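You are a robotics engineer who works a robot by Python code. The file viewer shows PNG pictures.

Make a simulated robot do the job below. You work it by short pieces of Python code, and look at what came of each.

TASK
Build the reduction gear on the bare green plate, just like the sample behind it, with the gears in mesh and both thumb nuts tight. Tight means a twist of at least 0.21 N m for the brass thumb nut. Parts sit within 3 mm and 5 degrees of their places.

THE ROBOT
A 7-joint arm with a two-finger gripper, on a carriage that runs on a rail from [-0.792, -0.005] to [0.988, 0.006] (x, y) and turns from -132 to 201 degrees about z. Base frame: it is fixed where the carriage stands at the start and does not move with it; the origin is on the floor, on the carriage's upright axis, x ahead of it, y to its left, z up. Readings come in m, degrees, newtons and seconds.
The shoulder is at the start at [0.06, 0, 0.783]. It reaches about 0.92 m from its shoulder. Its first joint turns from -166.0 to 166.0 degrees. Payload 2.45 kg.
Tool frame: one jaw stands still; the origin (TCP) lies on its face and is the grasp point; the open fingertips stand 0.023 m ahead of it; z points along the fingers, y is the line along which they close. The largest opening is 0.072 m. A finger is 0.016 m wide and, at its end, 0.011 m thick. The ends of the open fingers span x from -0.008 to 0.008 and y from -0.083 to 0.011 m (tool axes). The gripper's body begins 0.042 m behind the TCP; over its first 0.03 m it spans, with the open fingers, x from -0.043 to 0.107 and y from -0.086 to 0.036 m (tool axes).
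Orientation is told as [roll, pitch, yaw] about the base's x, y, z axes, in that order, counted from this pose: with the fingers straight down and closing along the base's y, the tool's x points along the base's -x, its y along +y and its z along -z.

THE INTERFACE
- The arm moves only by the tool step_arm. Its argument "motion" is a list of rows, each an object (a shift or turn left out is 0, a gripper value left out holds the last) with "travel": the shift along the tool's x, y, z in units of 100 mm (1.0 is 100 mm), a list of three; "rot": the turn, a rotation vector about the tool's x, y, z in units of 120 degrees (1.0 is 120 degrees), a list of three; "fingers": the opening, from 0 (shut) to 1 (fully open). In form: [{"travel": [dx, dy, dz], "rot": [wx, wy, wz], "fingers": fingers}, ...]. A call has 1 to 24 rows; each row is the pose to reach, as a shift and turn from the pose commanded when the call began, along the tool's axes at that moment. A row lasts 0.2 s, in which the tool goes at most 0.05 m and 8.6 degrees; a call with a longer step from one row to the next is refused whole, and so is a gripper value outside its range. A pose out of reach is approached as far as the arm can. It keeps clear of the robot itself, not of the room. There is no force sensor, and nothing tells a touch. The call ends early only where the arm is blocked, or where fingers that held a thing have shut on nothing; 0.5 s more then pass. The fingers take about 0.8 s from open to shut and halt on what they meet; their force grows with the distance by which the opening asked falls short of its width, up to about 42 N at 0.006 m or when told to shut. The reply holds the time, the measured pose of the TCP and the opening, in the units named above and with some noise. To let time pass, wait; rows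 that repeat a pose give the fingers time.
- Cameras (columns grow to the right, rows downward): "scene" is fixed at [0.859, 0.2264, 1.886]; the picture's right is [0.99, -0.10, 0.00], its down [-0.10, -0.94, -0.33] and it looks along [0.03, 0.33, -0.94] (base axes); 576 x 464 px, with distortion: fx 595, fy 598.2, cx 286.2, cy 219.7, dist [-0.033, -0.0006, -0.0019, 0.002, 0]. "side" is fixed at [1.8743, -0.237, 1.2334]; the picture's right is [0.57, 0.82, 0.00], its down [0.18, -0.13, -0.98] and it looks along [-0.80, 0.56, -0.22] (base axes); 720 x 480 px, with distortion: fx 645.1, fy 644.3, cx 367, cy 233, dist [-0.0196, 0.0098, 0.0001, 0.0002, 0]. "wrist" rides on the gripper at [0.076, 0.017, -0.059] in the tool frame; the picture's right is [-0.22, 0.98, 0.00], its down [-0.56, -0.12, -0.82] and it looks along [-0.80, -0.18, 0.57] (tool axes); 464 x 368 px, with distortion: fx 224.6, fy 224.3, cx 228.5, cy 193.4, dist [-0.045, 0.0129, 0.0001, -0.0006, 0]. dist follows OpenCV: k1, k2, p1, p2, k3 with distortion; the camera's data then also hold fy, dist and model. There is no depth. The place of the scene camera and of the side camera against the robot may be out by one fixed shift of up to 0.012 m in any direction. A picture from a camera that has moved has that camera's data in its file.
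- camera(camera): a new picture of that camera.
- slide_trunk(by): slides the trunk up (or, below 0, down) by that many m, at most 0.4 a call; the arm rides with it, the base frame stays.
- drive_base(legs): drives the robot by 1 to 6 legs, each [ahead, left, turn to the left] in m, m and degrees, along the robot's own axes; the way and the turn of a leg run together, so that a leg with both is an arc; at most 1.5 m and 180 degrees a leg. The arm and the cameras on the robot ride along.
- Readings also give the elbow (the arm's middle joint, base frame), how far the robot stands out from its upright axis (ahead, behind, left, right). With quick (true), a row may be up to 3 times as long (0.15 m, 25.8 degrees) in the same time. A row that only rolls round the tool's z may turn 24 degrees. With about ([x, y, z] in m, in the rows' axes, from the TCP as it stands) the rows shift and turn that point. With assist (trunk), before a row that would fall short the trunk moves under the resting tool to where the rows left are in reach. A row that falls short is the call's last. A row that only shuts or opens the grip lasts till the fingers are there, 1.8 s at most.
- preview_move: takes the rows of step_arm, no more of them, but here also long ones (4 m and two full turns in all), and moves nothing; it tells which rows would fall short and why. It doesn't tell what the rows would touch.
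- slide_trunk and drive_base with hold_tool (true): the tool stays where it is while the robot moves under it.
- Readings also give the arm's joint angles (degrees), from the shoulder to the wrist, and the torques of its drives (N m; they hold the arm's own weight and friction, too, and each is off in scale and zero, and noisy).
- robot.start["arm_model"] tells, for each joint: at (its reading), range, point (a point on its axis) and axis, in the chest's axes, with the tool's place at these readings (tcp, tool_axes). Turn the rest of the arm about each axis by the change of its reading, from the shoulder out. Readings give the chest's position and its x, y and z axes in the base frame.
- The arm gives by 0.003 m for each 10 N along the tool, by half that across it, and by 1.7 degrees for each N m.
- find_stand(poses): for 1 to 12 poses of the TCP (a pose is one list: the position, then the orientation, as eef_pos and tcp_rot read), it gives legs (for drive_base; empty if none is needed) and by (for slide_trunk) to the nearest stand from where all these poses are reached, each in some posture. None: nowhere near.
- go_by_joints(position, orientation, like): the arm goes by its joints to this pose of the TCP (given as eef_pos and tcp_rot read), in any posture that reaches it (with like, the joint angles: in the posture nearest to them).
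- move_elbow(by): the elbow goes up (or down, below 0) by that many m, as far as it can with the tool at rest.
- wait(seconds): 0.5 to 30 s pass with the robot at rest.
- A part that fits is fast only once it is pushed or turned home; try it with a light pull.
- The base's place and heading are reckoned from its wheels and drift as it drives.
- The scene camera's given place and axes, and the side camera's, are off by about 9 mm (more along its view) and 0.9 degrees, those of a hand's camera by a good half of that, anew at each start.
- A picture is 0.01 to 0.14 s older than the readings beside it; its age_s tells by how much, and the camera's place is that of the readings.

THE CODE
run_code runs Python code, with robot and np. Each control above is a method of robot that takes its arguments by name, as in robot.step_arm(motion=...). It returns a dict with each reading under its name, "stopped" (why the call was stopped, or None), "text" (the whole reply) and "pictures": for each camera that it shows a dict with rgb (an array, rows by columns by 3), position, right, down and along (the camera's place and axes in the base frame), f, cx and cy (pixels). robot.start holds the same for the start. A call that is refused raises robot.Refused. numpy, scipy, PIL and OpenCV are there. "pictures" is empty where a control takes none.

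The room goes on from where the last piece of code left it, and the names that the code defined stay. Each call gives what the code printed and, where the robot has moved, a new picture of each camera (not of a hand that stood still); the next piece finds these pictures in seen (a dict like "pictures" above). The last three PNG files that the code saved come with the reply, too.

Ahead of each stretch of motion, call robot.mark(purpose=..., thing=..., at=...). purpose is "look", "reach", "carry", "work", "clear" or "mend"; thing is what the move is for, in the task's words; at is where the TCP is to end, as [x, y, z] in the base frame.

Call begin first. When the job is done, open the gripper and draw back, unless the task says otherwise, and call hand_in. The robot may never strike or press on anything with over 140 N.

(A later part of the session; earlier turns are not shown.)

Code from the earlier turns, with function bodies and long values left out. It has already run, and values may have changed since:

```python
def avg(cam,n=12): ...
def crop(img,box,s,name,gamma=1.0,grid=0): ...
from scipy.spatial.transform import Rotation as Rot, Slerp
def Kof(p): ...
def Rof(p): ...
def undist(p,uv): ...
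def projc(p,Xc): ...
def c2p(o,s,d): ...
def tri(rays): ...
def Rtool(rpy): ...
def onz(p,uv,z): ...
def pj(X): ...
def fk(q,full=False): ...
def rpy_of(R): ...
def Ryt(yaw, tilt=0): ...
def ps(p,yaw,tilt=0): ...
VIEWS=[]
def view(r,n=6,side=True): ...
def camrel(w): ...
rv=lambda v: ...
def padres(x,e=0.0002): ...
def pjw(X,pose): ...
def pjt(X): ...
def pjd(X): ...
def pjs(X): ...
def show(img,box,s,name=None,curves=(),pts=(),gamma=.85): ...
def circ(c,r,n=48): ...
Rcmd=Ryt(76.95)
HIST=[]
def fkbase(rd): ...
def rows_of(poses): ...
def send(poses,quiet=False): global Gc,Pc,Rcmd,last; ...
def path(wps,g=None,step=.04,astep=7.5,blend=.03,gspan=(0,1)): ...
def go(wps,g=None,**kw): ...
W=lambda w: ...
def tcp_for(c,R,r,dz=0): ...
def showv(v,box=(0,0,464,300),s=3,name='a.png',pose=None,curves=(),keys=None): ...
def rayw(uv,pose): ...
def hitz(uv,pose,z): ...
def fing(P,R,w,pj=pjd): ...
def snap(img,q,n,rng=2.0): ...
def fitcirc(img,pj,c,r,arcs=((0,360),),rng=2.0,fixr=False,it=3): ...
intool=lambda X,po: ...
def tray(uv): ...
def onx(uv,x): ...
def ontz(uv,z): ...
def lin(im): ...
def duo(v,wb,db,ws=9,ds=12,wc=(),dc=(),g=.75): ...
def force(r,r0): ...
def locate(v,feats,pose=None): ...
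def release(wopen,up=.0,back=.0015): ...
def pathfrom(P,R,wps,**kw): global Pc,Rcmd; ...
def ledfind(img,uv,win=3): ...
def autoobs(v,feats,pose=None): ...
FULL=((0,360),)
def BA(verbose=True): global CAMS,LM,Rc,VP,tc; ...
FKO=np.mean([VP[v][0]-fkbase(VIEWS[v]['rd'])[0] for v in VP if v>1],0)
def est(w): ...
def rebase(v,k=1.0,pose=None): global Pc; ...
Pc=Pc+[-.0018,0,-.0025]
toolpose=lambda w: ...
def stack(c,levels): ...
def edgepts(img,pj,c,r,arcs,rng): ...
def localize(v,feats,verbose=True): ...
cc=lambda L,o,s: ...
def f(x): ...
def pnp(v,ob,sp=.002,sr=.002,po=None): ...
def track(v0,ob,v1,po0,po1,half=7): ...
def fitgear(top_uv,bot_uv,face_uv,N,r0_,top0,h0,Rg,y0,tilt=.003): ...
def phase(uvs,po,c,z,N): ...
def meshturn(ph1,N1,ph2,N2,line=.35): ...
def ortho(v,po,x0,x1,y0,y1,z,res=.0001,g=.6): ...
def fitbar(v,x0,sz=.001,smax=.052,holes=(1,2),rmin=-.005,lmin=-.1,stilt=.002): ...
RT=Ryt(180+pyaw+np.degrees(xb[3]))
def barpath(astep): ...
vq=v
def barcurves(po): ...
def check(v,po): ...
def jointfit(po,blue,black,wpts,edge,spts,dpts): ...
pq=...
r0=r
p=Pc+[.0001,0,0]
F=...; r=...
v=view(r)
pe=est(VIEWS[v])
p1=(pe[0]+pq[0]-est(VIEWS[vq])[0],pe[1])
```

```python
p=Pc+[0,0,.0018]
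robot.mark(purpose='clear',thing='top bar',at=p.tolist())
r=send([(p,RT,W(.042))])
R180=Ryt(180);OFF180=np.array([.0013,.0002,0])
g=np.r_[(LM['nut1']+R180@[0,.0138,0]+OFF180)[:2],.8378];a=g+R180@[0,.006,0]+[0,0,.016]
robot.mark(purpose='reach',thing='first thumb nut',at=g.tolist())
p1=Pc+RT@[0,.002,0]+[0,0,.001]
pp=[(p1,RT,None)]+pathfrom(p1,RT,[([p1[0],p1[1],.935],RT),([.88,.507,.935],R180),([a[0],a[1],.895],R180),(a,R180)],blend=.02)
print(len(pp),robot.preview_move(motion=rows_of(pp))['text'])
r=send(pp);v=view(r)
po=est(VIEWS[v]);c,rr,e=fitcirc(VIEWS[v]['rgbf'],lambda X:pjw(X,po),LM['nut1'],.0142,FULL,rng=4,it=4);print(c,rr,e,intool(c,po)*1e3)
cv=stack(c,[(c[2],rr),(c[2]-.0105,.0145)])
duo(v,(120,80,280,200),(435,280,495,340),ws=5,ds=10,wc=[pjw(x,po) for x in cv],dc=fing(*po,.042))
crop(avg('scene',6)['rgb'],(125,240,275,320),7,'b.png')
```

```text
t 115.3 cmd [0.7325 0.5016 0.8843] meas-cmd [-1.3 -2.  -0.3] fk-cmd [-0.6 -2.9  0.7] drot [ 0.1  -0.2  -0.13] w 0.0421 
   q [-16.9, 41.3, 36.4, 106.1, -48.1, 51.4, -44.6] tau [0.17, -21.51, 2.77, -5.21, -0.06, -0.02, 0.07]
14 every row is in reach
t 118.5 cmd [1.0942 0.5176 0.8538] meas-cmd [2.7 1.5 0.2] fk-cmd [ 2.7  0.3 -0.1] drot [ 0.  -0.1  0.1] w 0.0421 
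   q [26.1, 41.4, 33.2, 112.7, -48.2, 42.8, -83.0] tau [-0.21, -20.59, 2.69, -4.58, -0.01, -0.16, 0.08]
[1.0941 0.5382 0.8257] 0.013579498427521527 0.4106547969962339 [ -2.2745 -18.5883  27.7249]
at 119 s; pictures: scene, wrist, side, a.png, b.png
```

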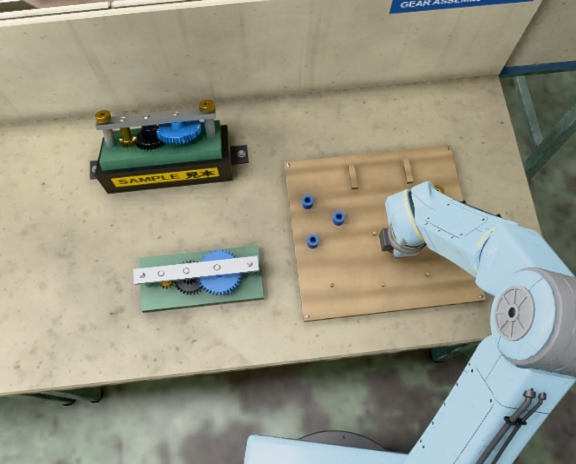

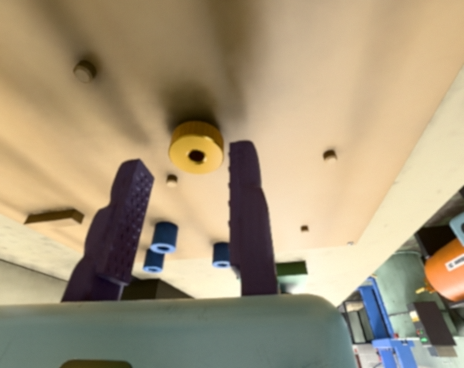

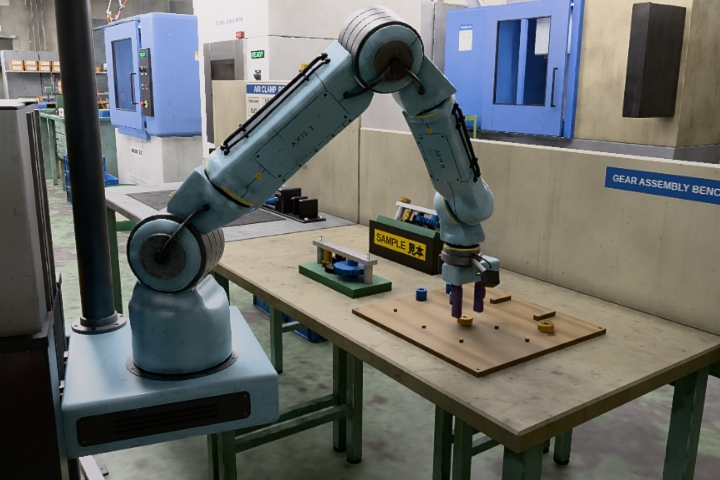

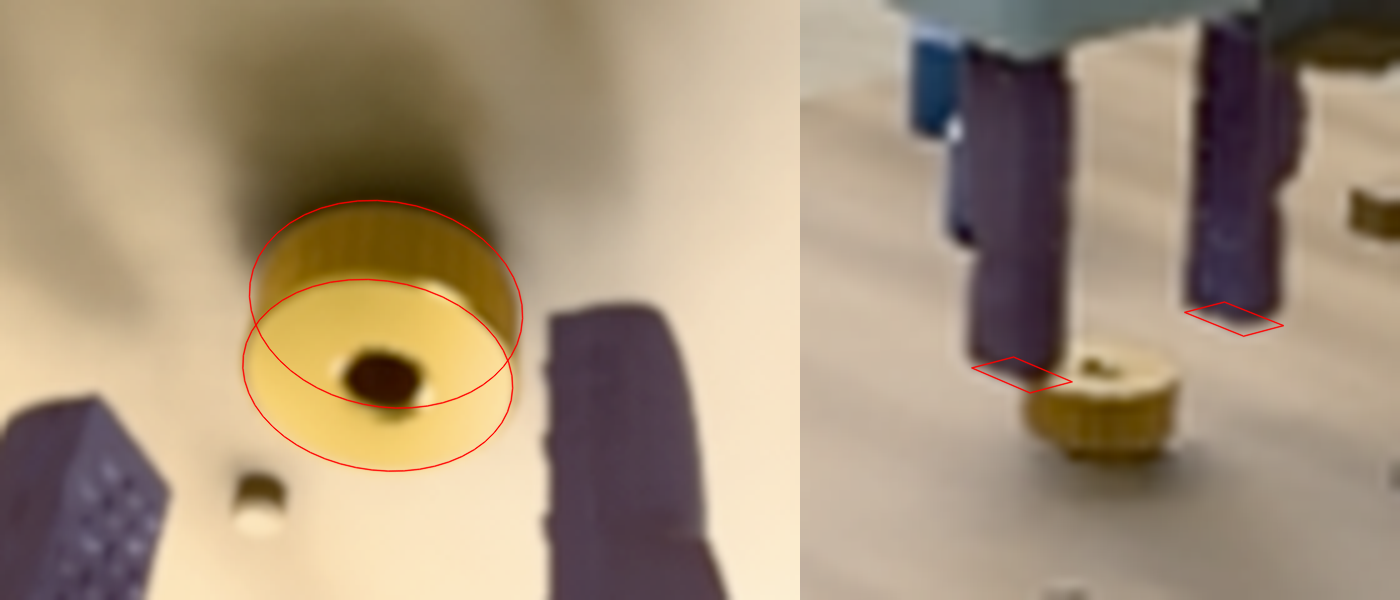

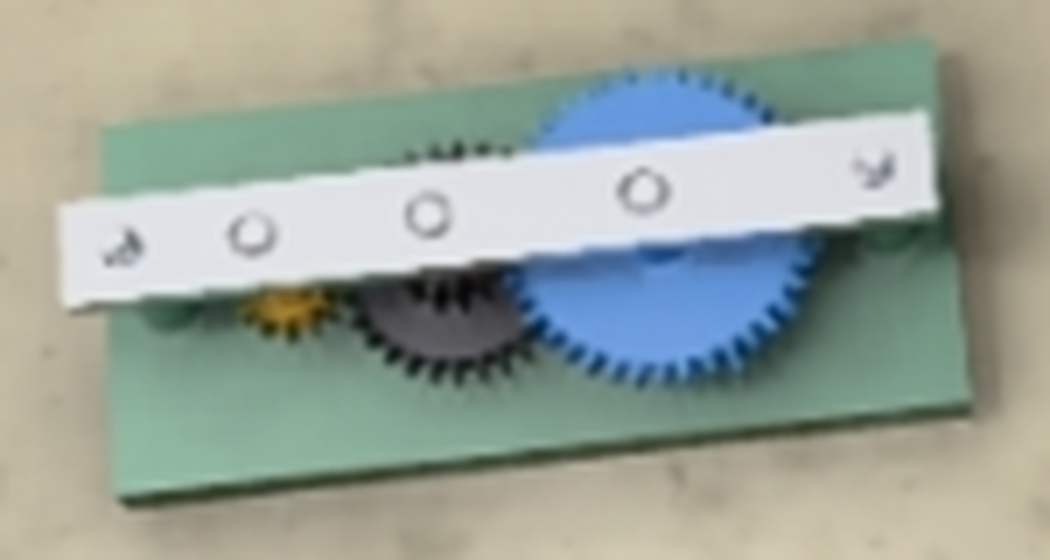

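```python
tg=np.array([1.0928,.5234,.8376])
r=send(path([(tg-[0,.0015,0],R180)],step=.012)+[(tg,R180,None),(tg,R180,0)]);v=view(r);vg=v
po=est(VIEWS[v]);zn=po[0][2]-.8257;print(po[0],zn)
wn=r['gripper_width']
c,rr,e=fitcirc(VIEWS[v]['rgbf'],pjt,[0,-wn/2,zn],.0137,((-70,70),(130,230)),rng=4,it=4);print(c*1e3,rr,e)
cv=[circ(c,rr),circ(c+[0,0,.0105],.0142),circ(c,.005)]
duo(v,(130,90,290,210),(435,280,495,340),ws=5,ds=10,wc=[pjt(x) for x in cv])
```

```text
t 120.2 cmd [1.0928 0.5234 0.8376] meas-cmd [-1.   0.2  0.1] fk-cmd [ 0.3 -0.3  0.2] drot [0. 0. 0.] w 0.0267 
   q [24.3, 43.3, 31.7, 112.1, -49.1, 41.2, -81.0] tau [-0.3, -20.93, 2.56, -4.41, -0.05, -0.07, 0.08]
[1.0924 0.5244 0.8375] 0.011810925336520839
[  2.8299 -13.0209  11.8109] 0.013414269193228773 0.28410721950118323
at 120 s; pictures: scene, wrist, side, a.png
```

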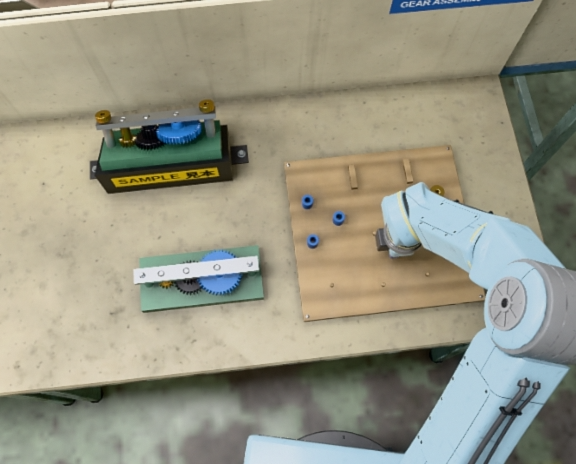

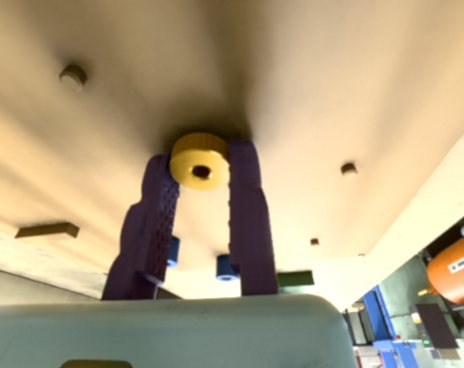

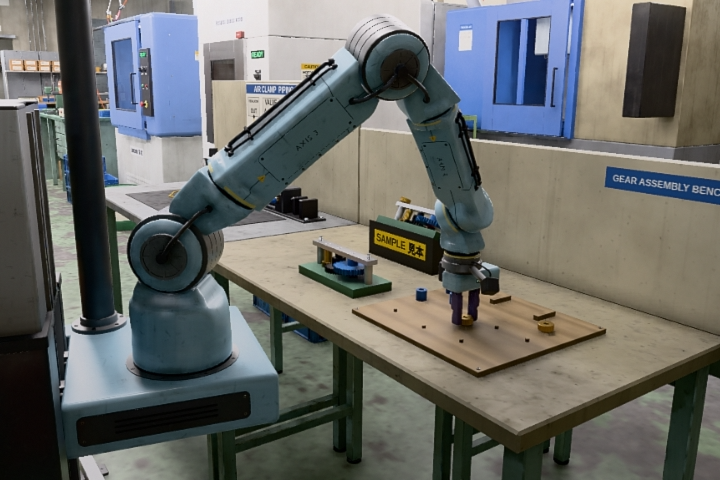

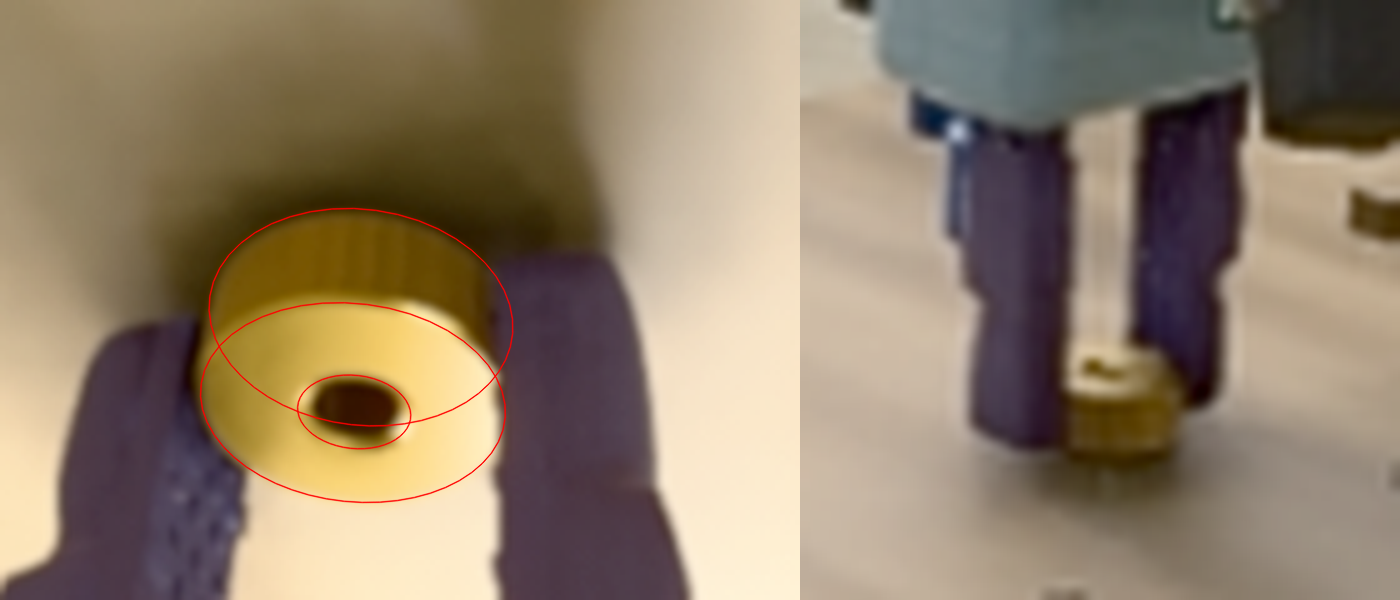

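```python
HN=np.array([.0025,-.0131,.0263]);RN=Ryt(290)
tg=LM['pLt']+[.001,0,.024]-RN@HN
robot.mark(purpose='carry',thing='first thumb nut',at=(tg-[0,0,.024]).tolist())
pp=path([(Pc+[0,0,.06],R180),([.86,.52,.95],Ryt(235)),([tg[0]+.01,tg[1],.955],RN),(tg,RN)],blend=.02,astep=8.4)
print(len(pp),robot.preview_move(motion=rows_of(pp))['text'])
r=send(pp);v=view(r);r0=r;vq=v
A=showv(v,(0,0,464,240),3,'b.png',keys=['t1','t2','t3','pLt','pRt','FR','BR','BL','FL'])
```

```text
17 every row is in reach
t 124.1 cmd [0.6485 0.5155 0.9357] meas-cmd [-1.   3.5  2.5] fk-cmd [-1.5 -0.   1.4] drot [ 0.  0. -0.] w 0.0267 
   q [-16.6, 50.3, 55.6, 90.1, -66.0, 75.6, -151.4] tau [0.11, -23.14, 5.84, -5.46, 0.19, -0.08, 0.11]
{'t1': (788, 344), 't2': (993, 369), 't3': (1225, 398), 'pLt': (622, 364), 'FR': (1233, 435), 'FL': (571, 364)}
at 124 s; pictures: scene, wrist, side, b.png
```

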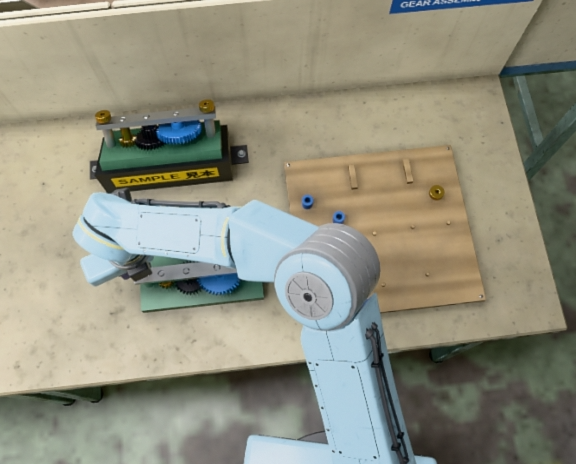

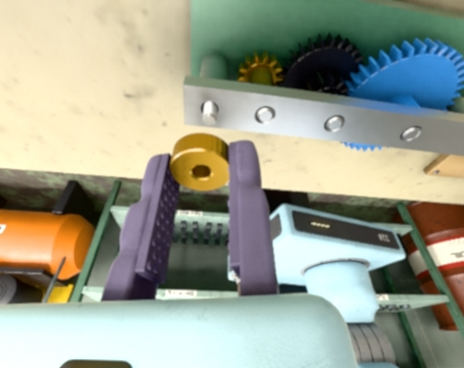

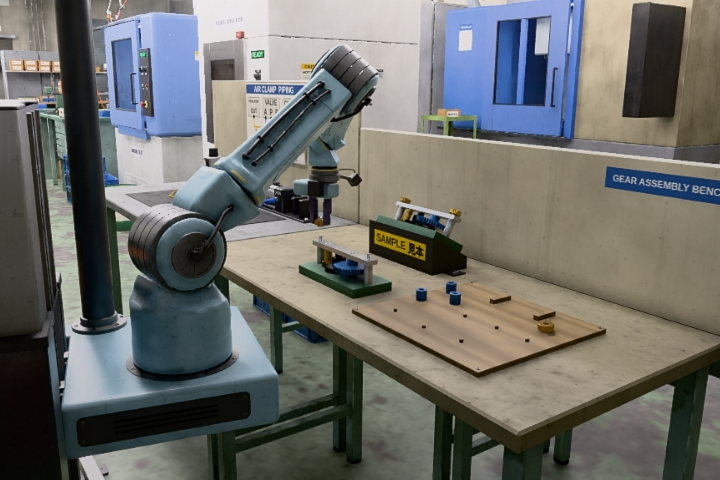

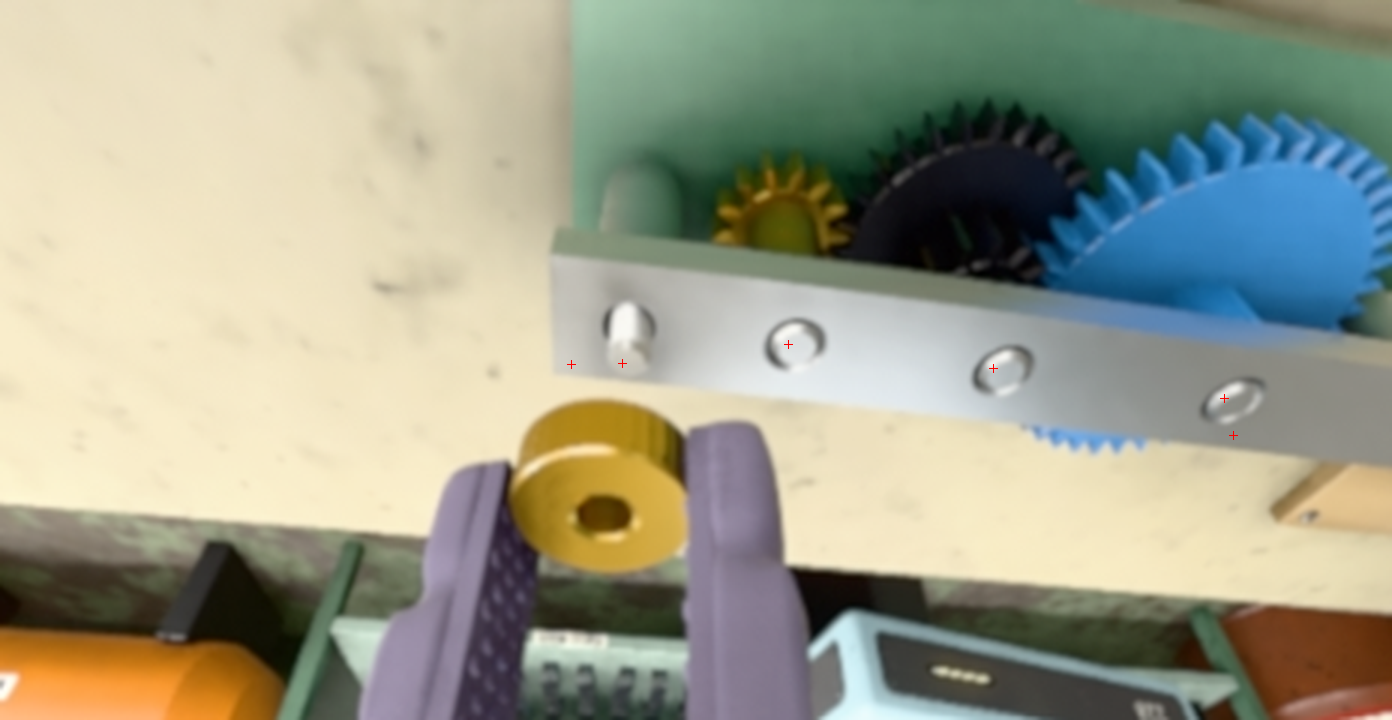

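```python
for k,s in (('kL','pLs'),('k1','h1'),('k2','h2'),('k3','h3'),('kR','pRs')): LM[k]=np.r_[LM[s][:2],.8742]
obq=c2p((0,0),3,dict(pLt=(627,360),kL=(629,327),k1=(796,345),k2=(1003,370),k3=(1233,401),tFL=(1310,518)))
pq=pnp(v,obq,.0012,.002);d=LM['pLt']-(pq[0]+pq[1]@HN);tr=est(VIEWS[v])[0]-Pc;print(d*1e3,'transient',tr*1e3)
r=go([(Pc+d+tr*.6+[0,0,.004],RN)],step=.008);v=view(r);r0=r
pe=est(VIEWS[v]);p1=(pe[0]+pq[0]-est(VIEWS[vq])[0],pe[1])
ob=track(vq,obq,v,pq,p1,half=9);po=pnp(v,ob,.0007,.0015,p1);b=po[0]+po[1]@HN;d=LM['pLt']-b;print('needed',d*1e3)
cv=[circ(b,.008),circ(b+[0,0,.0037],.0142),circ(LM['pLt'],.004),circ(LM['k1'],.006)]
duo(v,(150,70,300,200),(300,210,345,255),ws=4,ds=12,wc=[pjw(x,po) for x in cv],dc=[pjd(x) for x in cv[:3]])
```

```text
pnp shift [-0.71 -1.35 -0.91] [0.06 0.13 0.09] +- [0.13 0.22 0.27] res [-0.   0.4  0.1 -0.4 -0.1  0.   0.1  0.2 -0.1 -0.1  0.  -0.2]
[  1.6058  -0.5154 -24.3171] transient [-1.8414  1.8979  1.2004]
t 125.2 cmd [0.649  0.5162 0.9162] meas-cmd [-0.4  1.2 -0.2] fk-cmd [ 0.4 -1.  -0.8] drot [ 0.   0.  -0.1] w 0.0267 
   q [-16.7, 51.8, 54.6, 91.5, -66.7, 72.9, -149.3] tau [-0.33, -23.13, 5.75, -5.79, 0.01, -0.05, 0.12]
   pLt 0.38 [-0.5 -4. ];   kL 0.79 [-1.25 -4.  ];   k1 0.96 [-1.5 -1.5];   k2 0.96 [-2.  -1.5];   k3 0.97 [-2.25 -1.25];   tFL 0.99 [-1.25 -0.5 ];
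  pnp shift [0.72 0.02 1.17] [0.03 0.03 0.06] +- [0.21 0.24 0.29] res [-0.2  0.   0.3  0.3 -0.  -0.1  0.  -0.3]
needed [-1.1624 -0.0567 -3.7364]
at 125 s; pictures: scene, wrist, side, a.png
```

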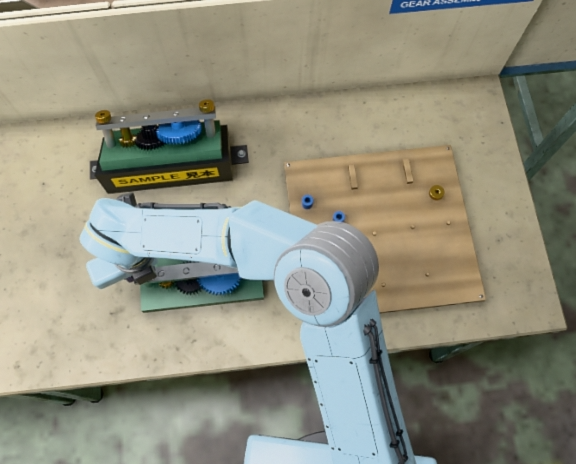

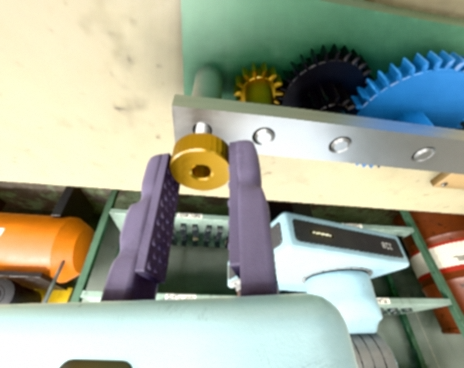

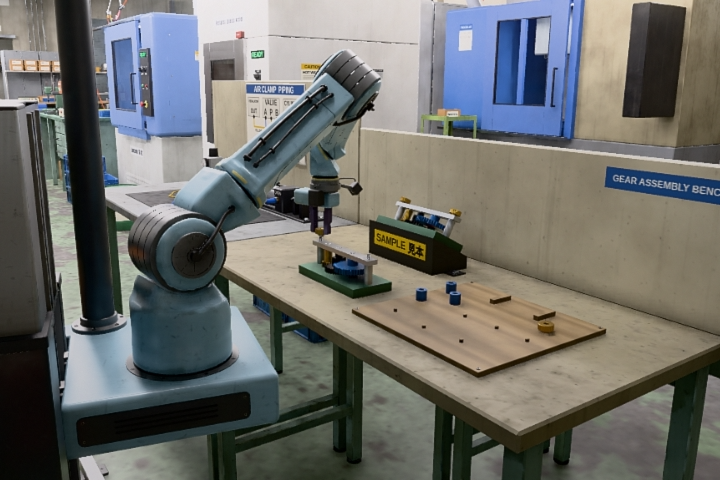

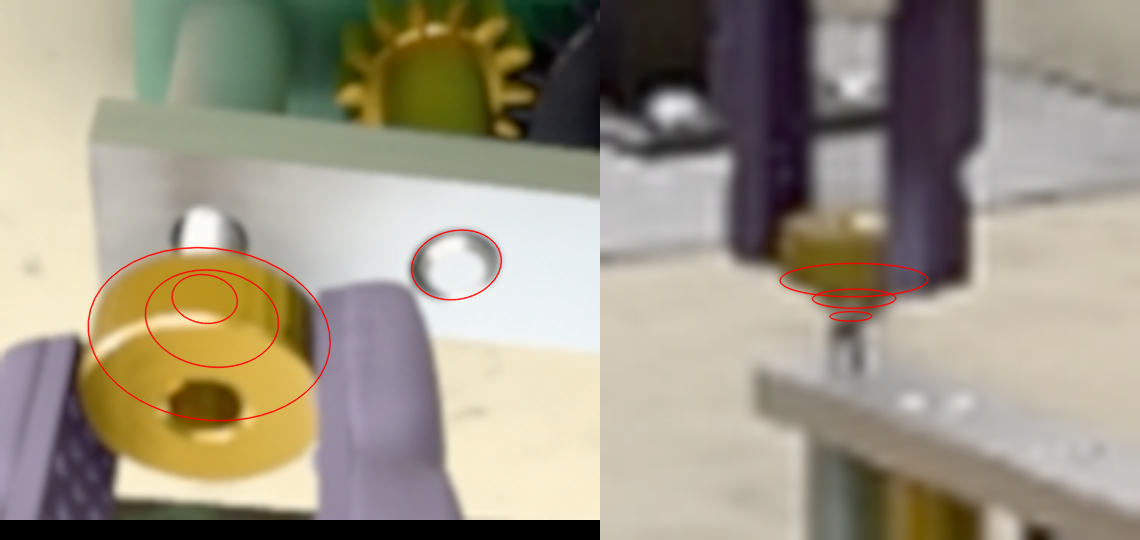

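```python
p=Pc+[-.0013,-.0001,-.001]
r=send([(p,RN,None),(p-[0,0,.0015],RN,None),(p-[0,0,.004],RN,None),(p-[0,0,.0065],RN,None)]);F=force(r,r0);v=view(r)
def nutloc(v,stud):
    global po
    pe=est(VIEWS[v]);p1=(pe[0]+pq[0]-est(VIEWS[vq])[0],pe[1])
    ob=track(vq,obq,v,pq,p1,half=9);po=pnp(v,ob,.0007,.0015,p1);b=po[0]+po[1]@HN;d=LM[stud]-b;print('needed',d*1e3);return b
b=nutloc(v,'pLt');cv=[circ(b,.008),circ(b+[0,0,.0037],.0142),circ(LM['kL'],.005),circ(LM['k1'],.006)]
duo(v,(150,70,300,200),(300,210,345,255),ws=4,ds=12,wc=[pjw(x,po) for x in cv[2:]])
```

```text
t 126.3 cmd [0.6477 0.5161 0.9087] meas-cmd [-0.6  1.4 -0.8] fk-cmd [ 0.3 -0.3 -0.2] drot [ 0.  0. -0.] w 0.0267 
   q [-17.0, 52.4, 54.2, 91.6, -67.0, 72.0, -148.6] tau [-0.79, -23.49, 5.68, -6.21, -0.03, -0.07, 0.01]
   F on tool [ 0.4 -0.2 -0.6] dtau7 -0.11
   pLt 0.29 [-2.25 -2.25];   kL 0.30 [-4.  4.];   k1 0.94 [-1.   -1.25];   k2 0.92 [-1.25 -1.  ];   k3 0.94 [-0.25 -1.  ];   tFL 0.94 [-0.5  0. ];
  pnp shift [ 0.56 -0.64  0.18] [0.04 0.02 0.09] +- [0.2  0.25 0.27] res [ 0.1  0.1 -0.1  0.1  0.2 -0.4]
needed [0.3515 0.0735 4.4532]
at 126 s; pictures: scene, wrist, side, a.png
```

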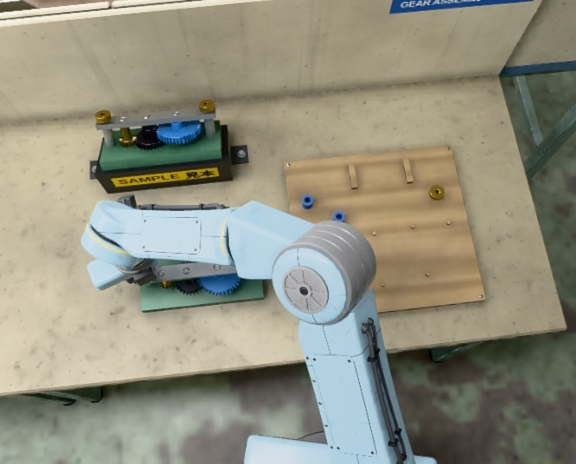

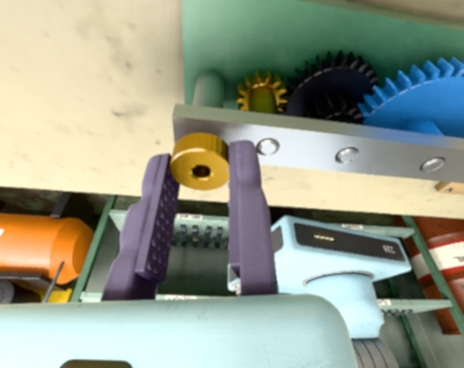

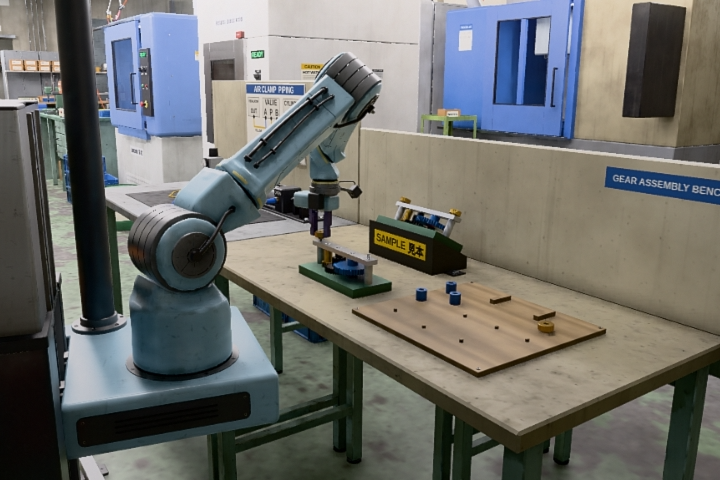

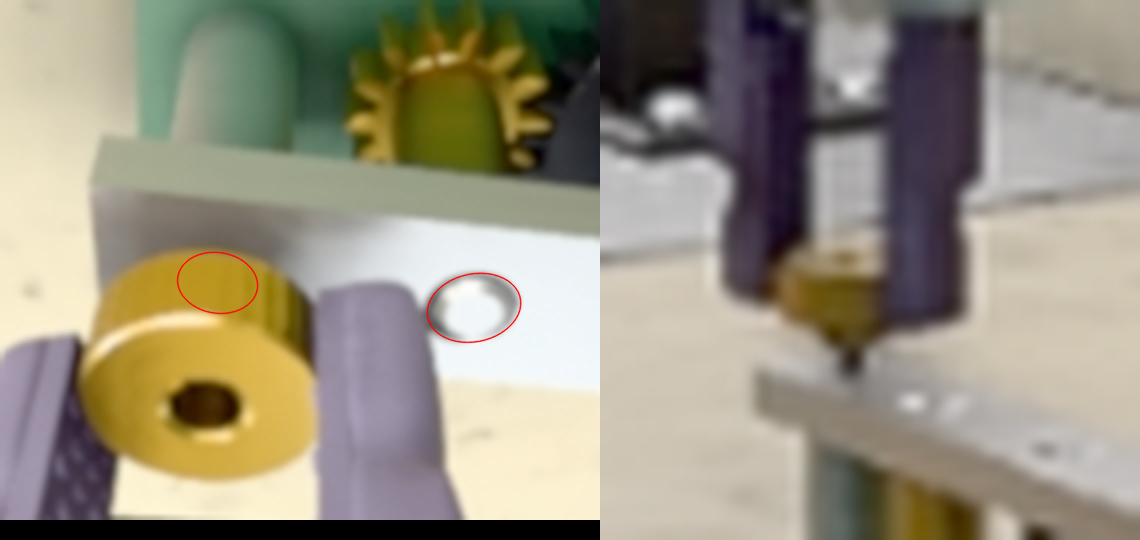

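```python
r=go([(Pc+[.0001,0,-.003],RN)],step=.003);F=force(r,r0);v=view(r)
b=nutloc(v,'pLt');duo(v,(150,70,300,200),(300,210,345,255),ws=4,ds=12)
```

```text
t 127.0 cmd [0.6478 0.5161 0.9057] meas-cmd [-0.5  1.4  1.1] fk-cmd [ 0.  -0.8  1.2] drot [ 0.03 -0.09 -0.1 ] w 0.0267 
   q [-17.1, 52.5, 54.1, 91.7, -67.1, 71.9, -148.4] tau [-1.23, -21.54, 6.08, -5.67, 0.21, -0.57, 0.01]
   F on tool [ 2.9 -0.4  3.3] dtau7 -0.11
   pLt 0.29 [-2.25 -3.75];   kL 0.31 [-4.  4.];   k1 0.95 [-1.75 -1.5 ];   k2 0.95 [-2.   -1.25];   k3 0.96 [-1.75 -1.  ];   tFL 0.93 [-1.25 -0.25];
  pnp shift [ 0.88 -0.15  0.75] [-0.    0.03  0.02] +- [0.2  0.25 0.27] res [-0.1  0.1  0.4  0.2 -0.1 -0.3]
needed [0.0392 0.0291 5.2821]
at 127 s; pictures: scene, wrist, side, a.png
```

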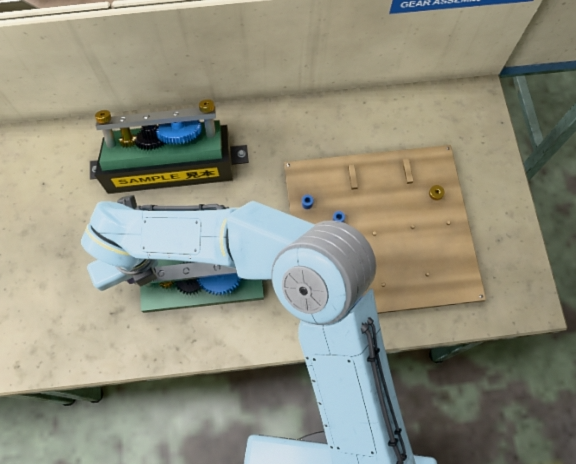

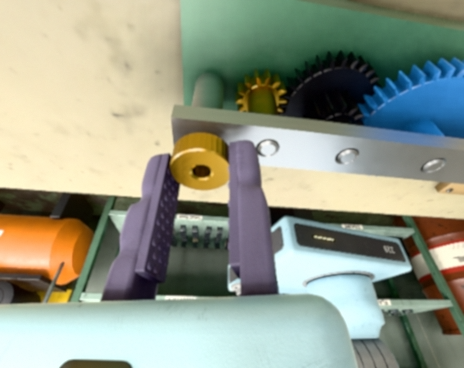

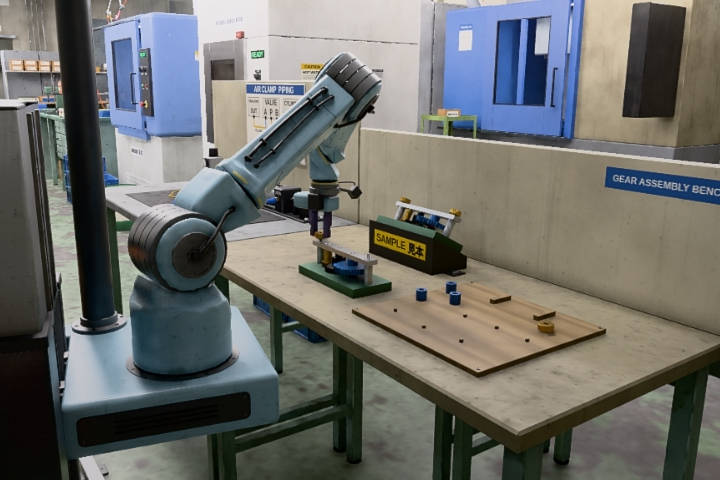

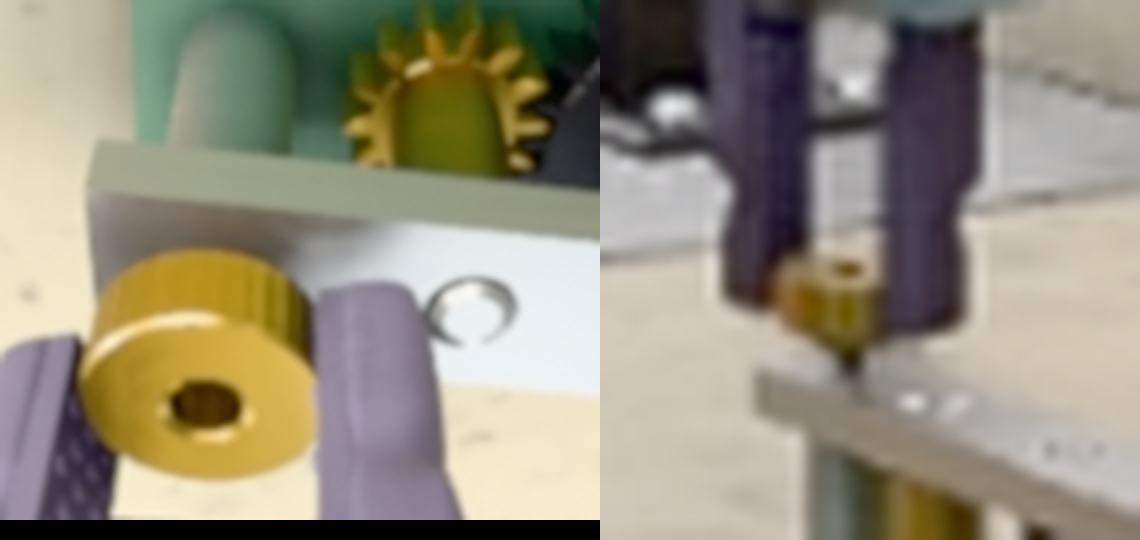

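```python
YAW=290.;PITCH=.00125
def sendabout(poses,about,quick=False):
    """poses: (centre, yaw, fingers) of the tool point 'about'"""
    global Pc,Rcmd,YAW,last
    c0=Pc+Rcmd@about;rows=[]
    for c,y,g in poses:
        row={'travel':[float(x) for x in Rcmd.T@(np.array(c)-c0)/.1],'rot':[0,0,float((YAW-y)/120)]}
        if g is not None: row['fingers']=float(g)
        rows.append(row)
    kw={'quick':True} if quick else {}
    r=robot.step_arm(motion=rows,about=[float(x) for x in about],**kw);last=r
    YAW=poses[-1][1];Rcmd=Ryt(YAW);Pc=np.array(poses[-1][0])-Rcmd@about;r['Pc']=Pc.copy();r['Rcmd']=Rcmd.copy();HIST.append({k:x for k,x in r.items() if k!='pictures'})
    print('t',r['time'],'yaw',YAW,'cmd',Pc,'meas-cmd',np.round((np.array(r['eef_pos'])-Pc)*1e3,1),'fk-cmd',np.round((fkbase(r)[0]+FKO-Pc)*1e3,1),'drot',np.round(np.degrees(Rot.from_matrix(Rtool(r['tcp_rot'])@Rcmd.T).as_rotvec()),2),'w',r['gripper_width'],'\n   q',r['joint angles'],'tau',r['joint torques'])
    if r['stopped']: print(r['text']);raise RuntimeError(r['stopped'])
    return r
def turn(C,about,deg,pitch=None,maxstep=22):
    pitch=PITCH if pitch is None else pitch
    n=int(np.ceil(abs(deg)/maxstep));y0=YAW
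    return sendabout([(C-[0,0,pitch*deg*k/n/360],y0-deg*k/n,None) for k in range(1,n+1)],about)
AB=np.array([HN[0],HN[1],0]);C=np.array([.6353,.5139,Pc[2]])
robot.mark(purpose='work',thing='first thumb nut',at=(C-Ryt(-30)@AB).tolist())
r=turn(C,AB,154);F=force(r,r0);v=view(r)
duo(v,(100,40,330,200),(300,210,345,255),ws=3,ds=10)
```

```text
Traceback (most recent call last):
  File "code75", line 23, in <module>
    r=turn(C,AB,154);F=force(r,r0);v=view(r)
  File "code75", line 20, in turn
    return sendabout([(C-[0,0,pitch*deg*k/n/360],y0-deg*k/n,None) for k in range(1,n+1)],about)
  File "code75", line 12, in sendabout
    r=robot.step_arm(motion=rows,about=[float(x) for x in about],**kw);last=r
Refused: row 1 steps farther than a row can; nothing moved
at 127 s; pictures: scene, wrist, side
```

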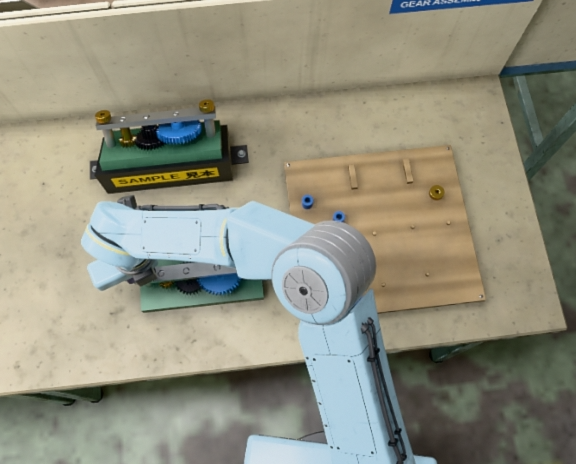

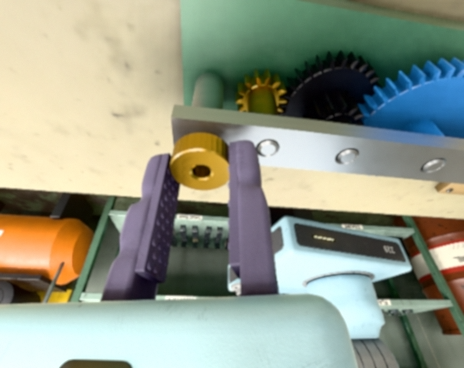

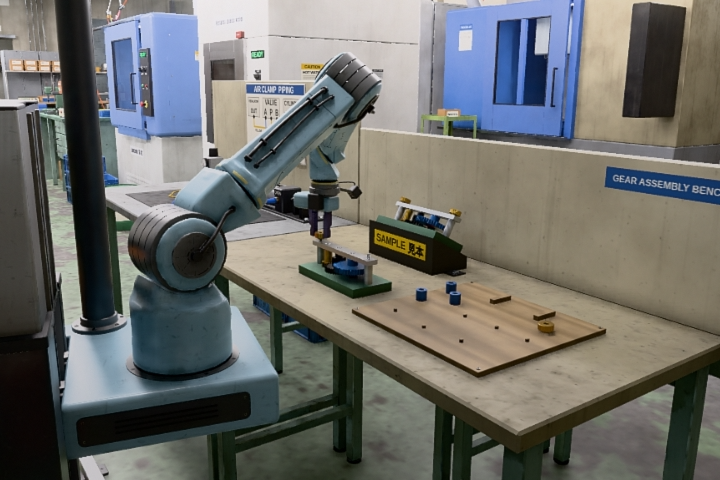

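```python
def turn(C,about,deg,pitch=None,maxstep=8.5):
    pitch=PITCH if pitch is None else pitch;y0=YAW
    if maxstep<=8.6: n=int(np.ceil(abs(deg)/maxstep));f=np.arange(1,n+1)/n
    else:
        n=int(np.ceil(abs(deg)/maxstep))+1;w=np.ones(n);w[0]=w[-1]=.5;f=np.cumsum(w)/w.sum()
    r=sendabout([(C-[0,0,pitch*deg*k/360],y0-deg*k,None) for k in f],about,quick=maxstep>8.6);C[2]-=pitch*deg/360
    return r
r=turn(C,AB,160);F=force(r,r0);v=view(r)
duo(v,(100,40,330,200),(300,210,345,255),ws=3,ds=10)
```

```text
t 131.2 yaw 130.0 cmd [0.6237 0.5074 0.9051] meas-cmd [ 0.2 -0.6  1.8] fk-cmd [ 0.  -0.6  0.4] drot [ 0.06 -0.08  0.1 ] w 0.0267 
   q [-33.9, 44.2, 28.1, 90.2, -41.1, 60.8, 1.2] tau [-0.27, -21.03, 0.38, -6.65, -0.4, -0.36, 0.06]
   F on tool [-1.4 -4.4  5.2] dtau7 -0.06
at 131 s; pictures: scene, wrist, side, a.png
```

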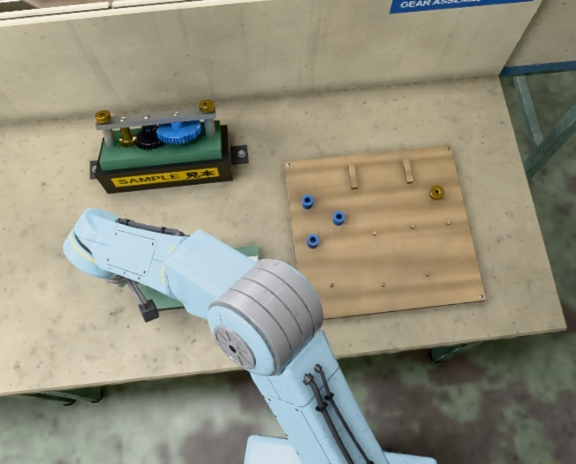

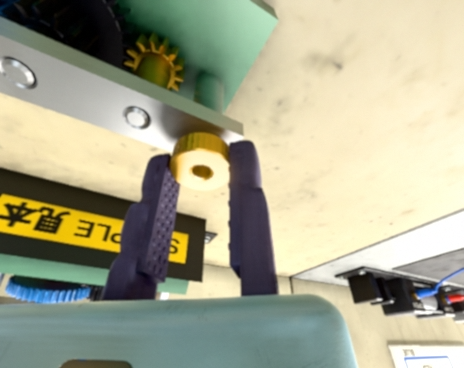

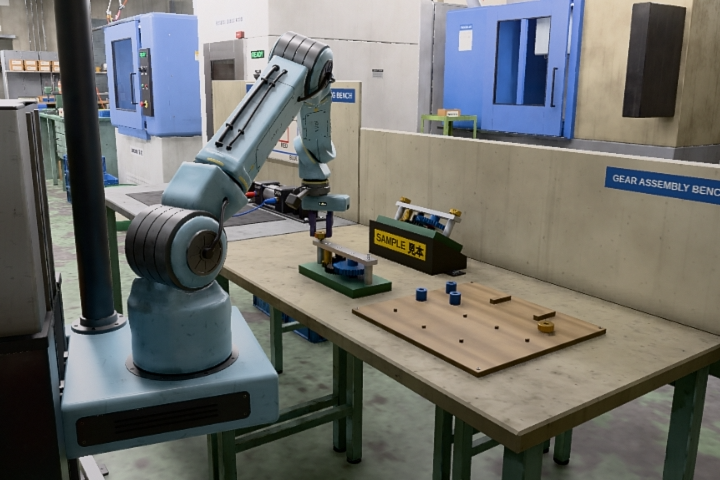

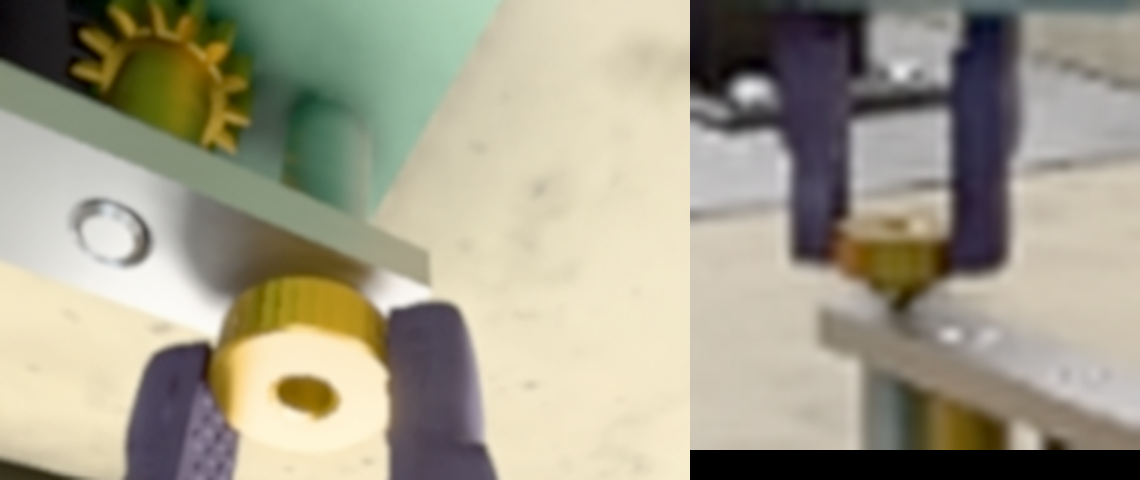

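```python
C[:2]+=[-.0003,-.0003]
r=turn(C,AB,160);v=view(r)
A=showv(v,(60,40,400,240),3,'b.png',keys=['k1','k2','k3','kL','pRt','FR','BR','BL','FL'])
duo(v,(100,40,330,200),(300,210,345,255),ws=3,ds=10)
```

```text
t 135.3 yaw -30.0 cmd [0.6437 0.5237 0.9045] meas-cmd [-1.4  0.1  2.3] fk-cmd [-1.1  0.9  1.9] drot [ 0.01  0.22 -0.1 ] w 0.0267 
   q [-55.2, 41.7, -10.0, 89.7, -6.4, 57.4, 133.6] tau [-1.2, -21.36, -2.15, -4.12, 0.26, 0.59, 0.03]
{'k1': (555, 404), 'k2': (674, 493), 'k3': (774, 569), 'kL': (430, 310), 'FR': (714, 549), 'BR': (959, 460), 'FL': (255, 232)}
at 135 s; pictures: scene, wrist, side, b.png, a.png
```

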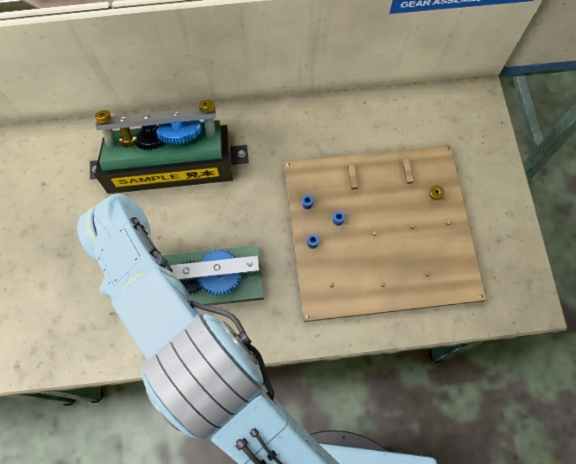

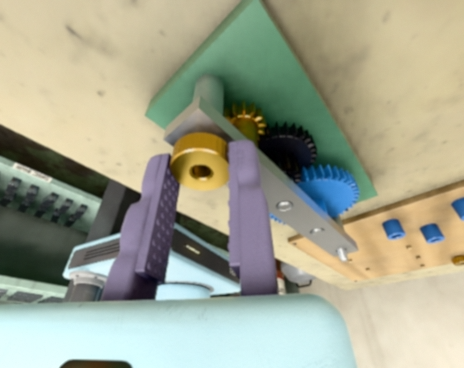

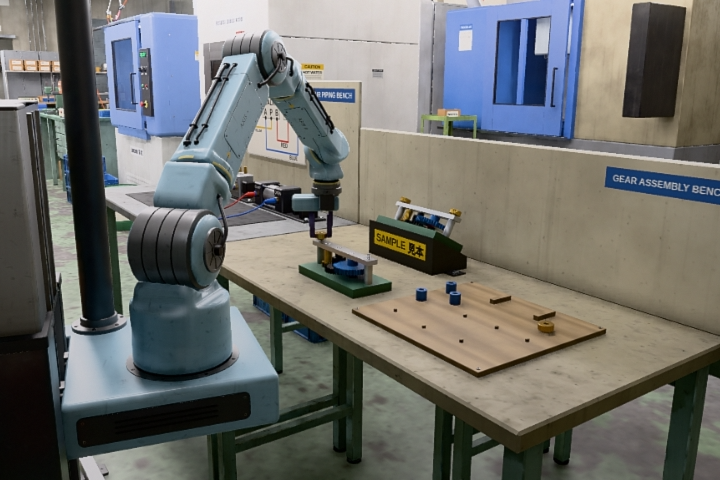

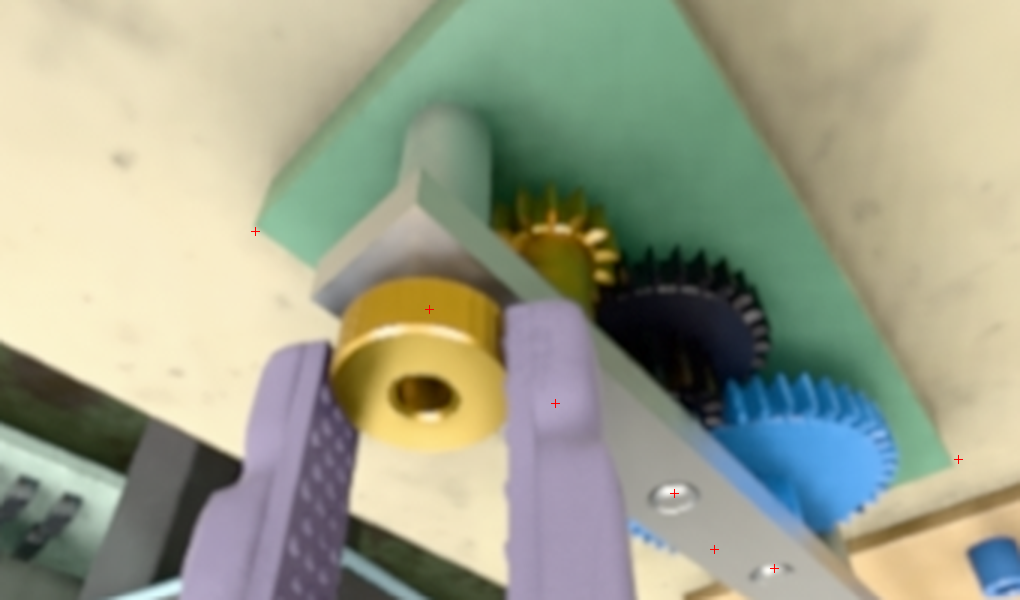

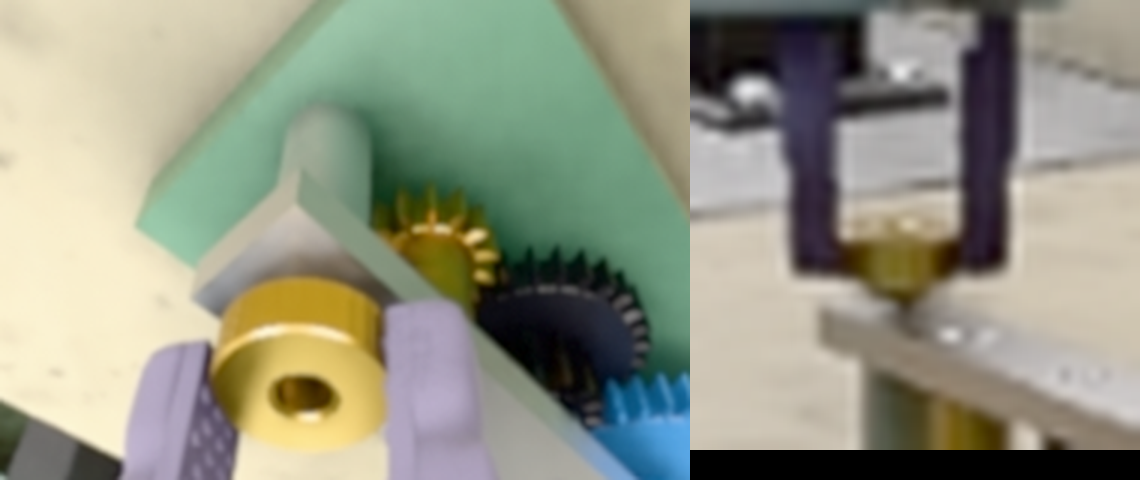

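```python
AB=np.array([0,-.0134,0]);ABO=np.array([0,-.0170,0])
def rewind(C,y1=292.):
    c=Pc+Rcmd@ABO;y0=YAW;deg=y1-y0
    n=int(np.ceil(abs(deg)/23))+1;w=np.ones(n);w[0]=w[-1]=.5;f=np.cumsum(w)/w.sum()
    return sendabout([(c,y0,W(.035)),(C,y0,None)]+[(C,y0+deg*k,None) for k in f],ABO,quick=True)
def nutheight(v,stud):
    global po
    pe=est(VIEWS[v]);p1=(pe[0]+pq[0]-est(VIEWS[vq])[0]+[.0005,0,.0006],pe[1])
    ob=track(vq,obq,v,pq,p1,half=9);po=pnp(v,ob,.001,.0015,p1)
    best=None;img=VIEWS[v]['rgbf']
    for z0 in (po[0][2]-.0105,po[0][2]-.0125,po[0][2]-.0145):
        c,rr,e=fitcirc(img,pjt,intool(np.r_[LM[stud][:2],z0],po),.0134,((-70,70),(130,230)),rng=3,it=4)
        sc=e+abs(rr-.0134)*500
        if best is None or sc<best[0]: best=(sc,c,rr,e)
    _,c,rr,e=best;o,d=rayw(pjt(c)[0],po);t=(LM[stud][:2]-o[:2])@d[:2]/(d[:2]@d[:2]);X=o+t*d
    print('  nut top z %.4f  gap to bar %.1f mm'%(X[2],(X[2]-.0142-.8742)*1e3),'miss',np.round((X-LM[stud])[:2]*1e3,1),'in tool',np.round(intool(X,po)*1e3,1),'r %.1f e %.2f'%(rr*1e3,e))
    return X,c,rr
C[:2]=[.6348,.5139];C[2]=.9055
r=rewind(C);v=view(r);r0=r
X,c,rr=nutheight(v,'pLt')
duo(v,(130,70,300,200),(300,210,345,255),ws=4,ds=12,wc=[pjt(circ(c,rr))])
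```

```text
t 139.4 yaw 292.0 cmd [0.6506 0.5203 0.9055] meas-cmd [ 0.  -0.6 -0.6] fk-cmd [-0.1 -0.3 -1.9] drot [0.09 0.04 0.1 ] w 0.0349 
   q [-13.6, 56.9, 61.6, 91.6, -75.8, 77.5, -148.5] tau [-0.54, -23.19, 6.3, -5.03, 0.13, -0.04, 0.12]
   pLt 0.24 [-0.5 -3.5];   kL 0.30 [-3.75  4.  ];   k1 0.65 [1.25 0.5 ];   k2 0.88 [-0.5  0. ];   k3 0.91 [-0.5  0. ];   tFL 0.80 [-1.    0.25];
Traceback (most recent call last):
  File "code78", line 10, in nutheight
    ob=track(vq,obq,v,pq,p1,half=9);po=pnp(v,ob,.001,.0015,p1)
                                       ~~~^^^^^^^^^^^^^^^^^^^^
  File "code44", line 5, in pnp
    s=least_squares(lambda x:np.r_[(pjw([LM[k] for k in ks],f(x))-np.array([ob[k] for k in ks])).ravel()/.3,x[:3]/sp,x[3:]/sr],np.zeros(6),x_scale=.001,loss='soft_l1',f_scale=2)
  File "code44", line 5, in <lambda>
    s=least_squares(lambda x:np.r_[(pjw([LM[k] for k in ks],f(x))-np.array([ob[k] for k in ks])).ravel()/.3,x[:3]/sp,x[3:]/sr],np.zeros(6),x_scale=.001,loss='soft_l1',f_scale=2)
                                    ~~~^^^^^^^^^^^^^^^^^^^^^^^^^^
  File "code14", line 6, in pjw
    def pjw(X,pose): return projc(W0,(np.atleast_2d(X)-(pose[0]+pose[1]@tc))@(pose[1]@Rc))
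                                      ~~~~~~~~~~~~~~~~^^~~~~~~~~~~~~~~~~~~~
ValueError: operands could not be broadcast together with shapes (1,0) (3,)
at 139 s; pictures: scene, wrist, side
```

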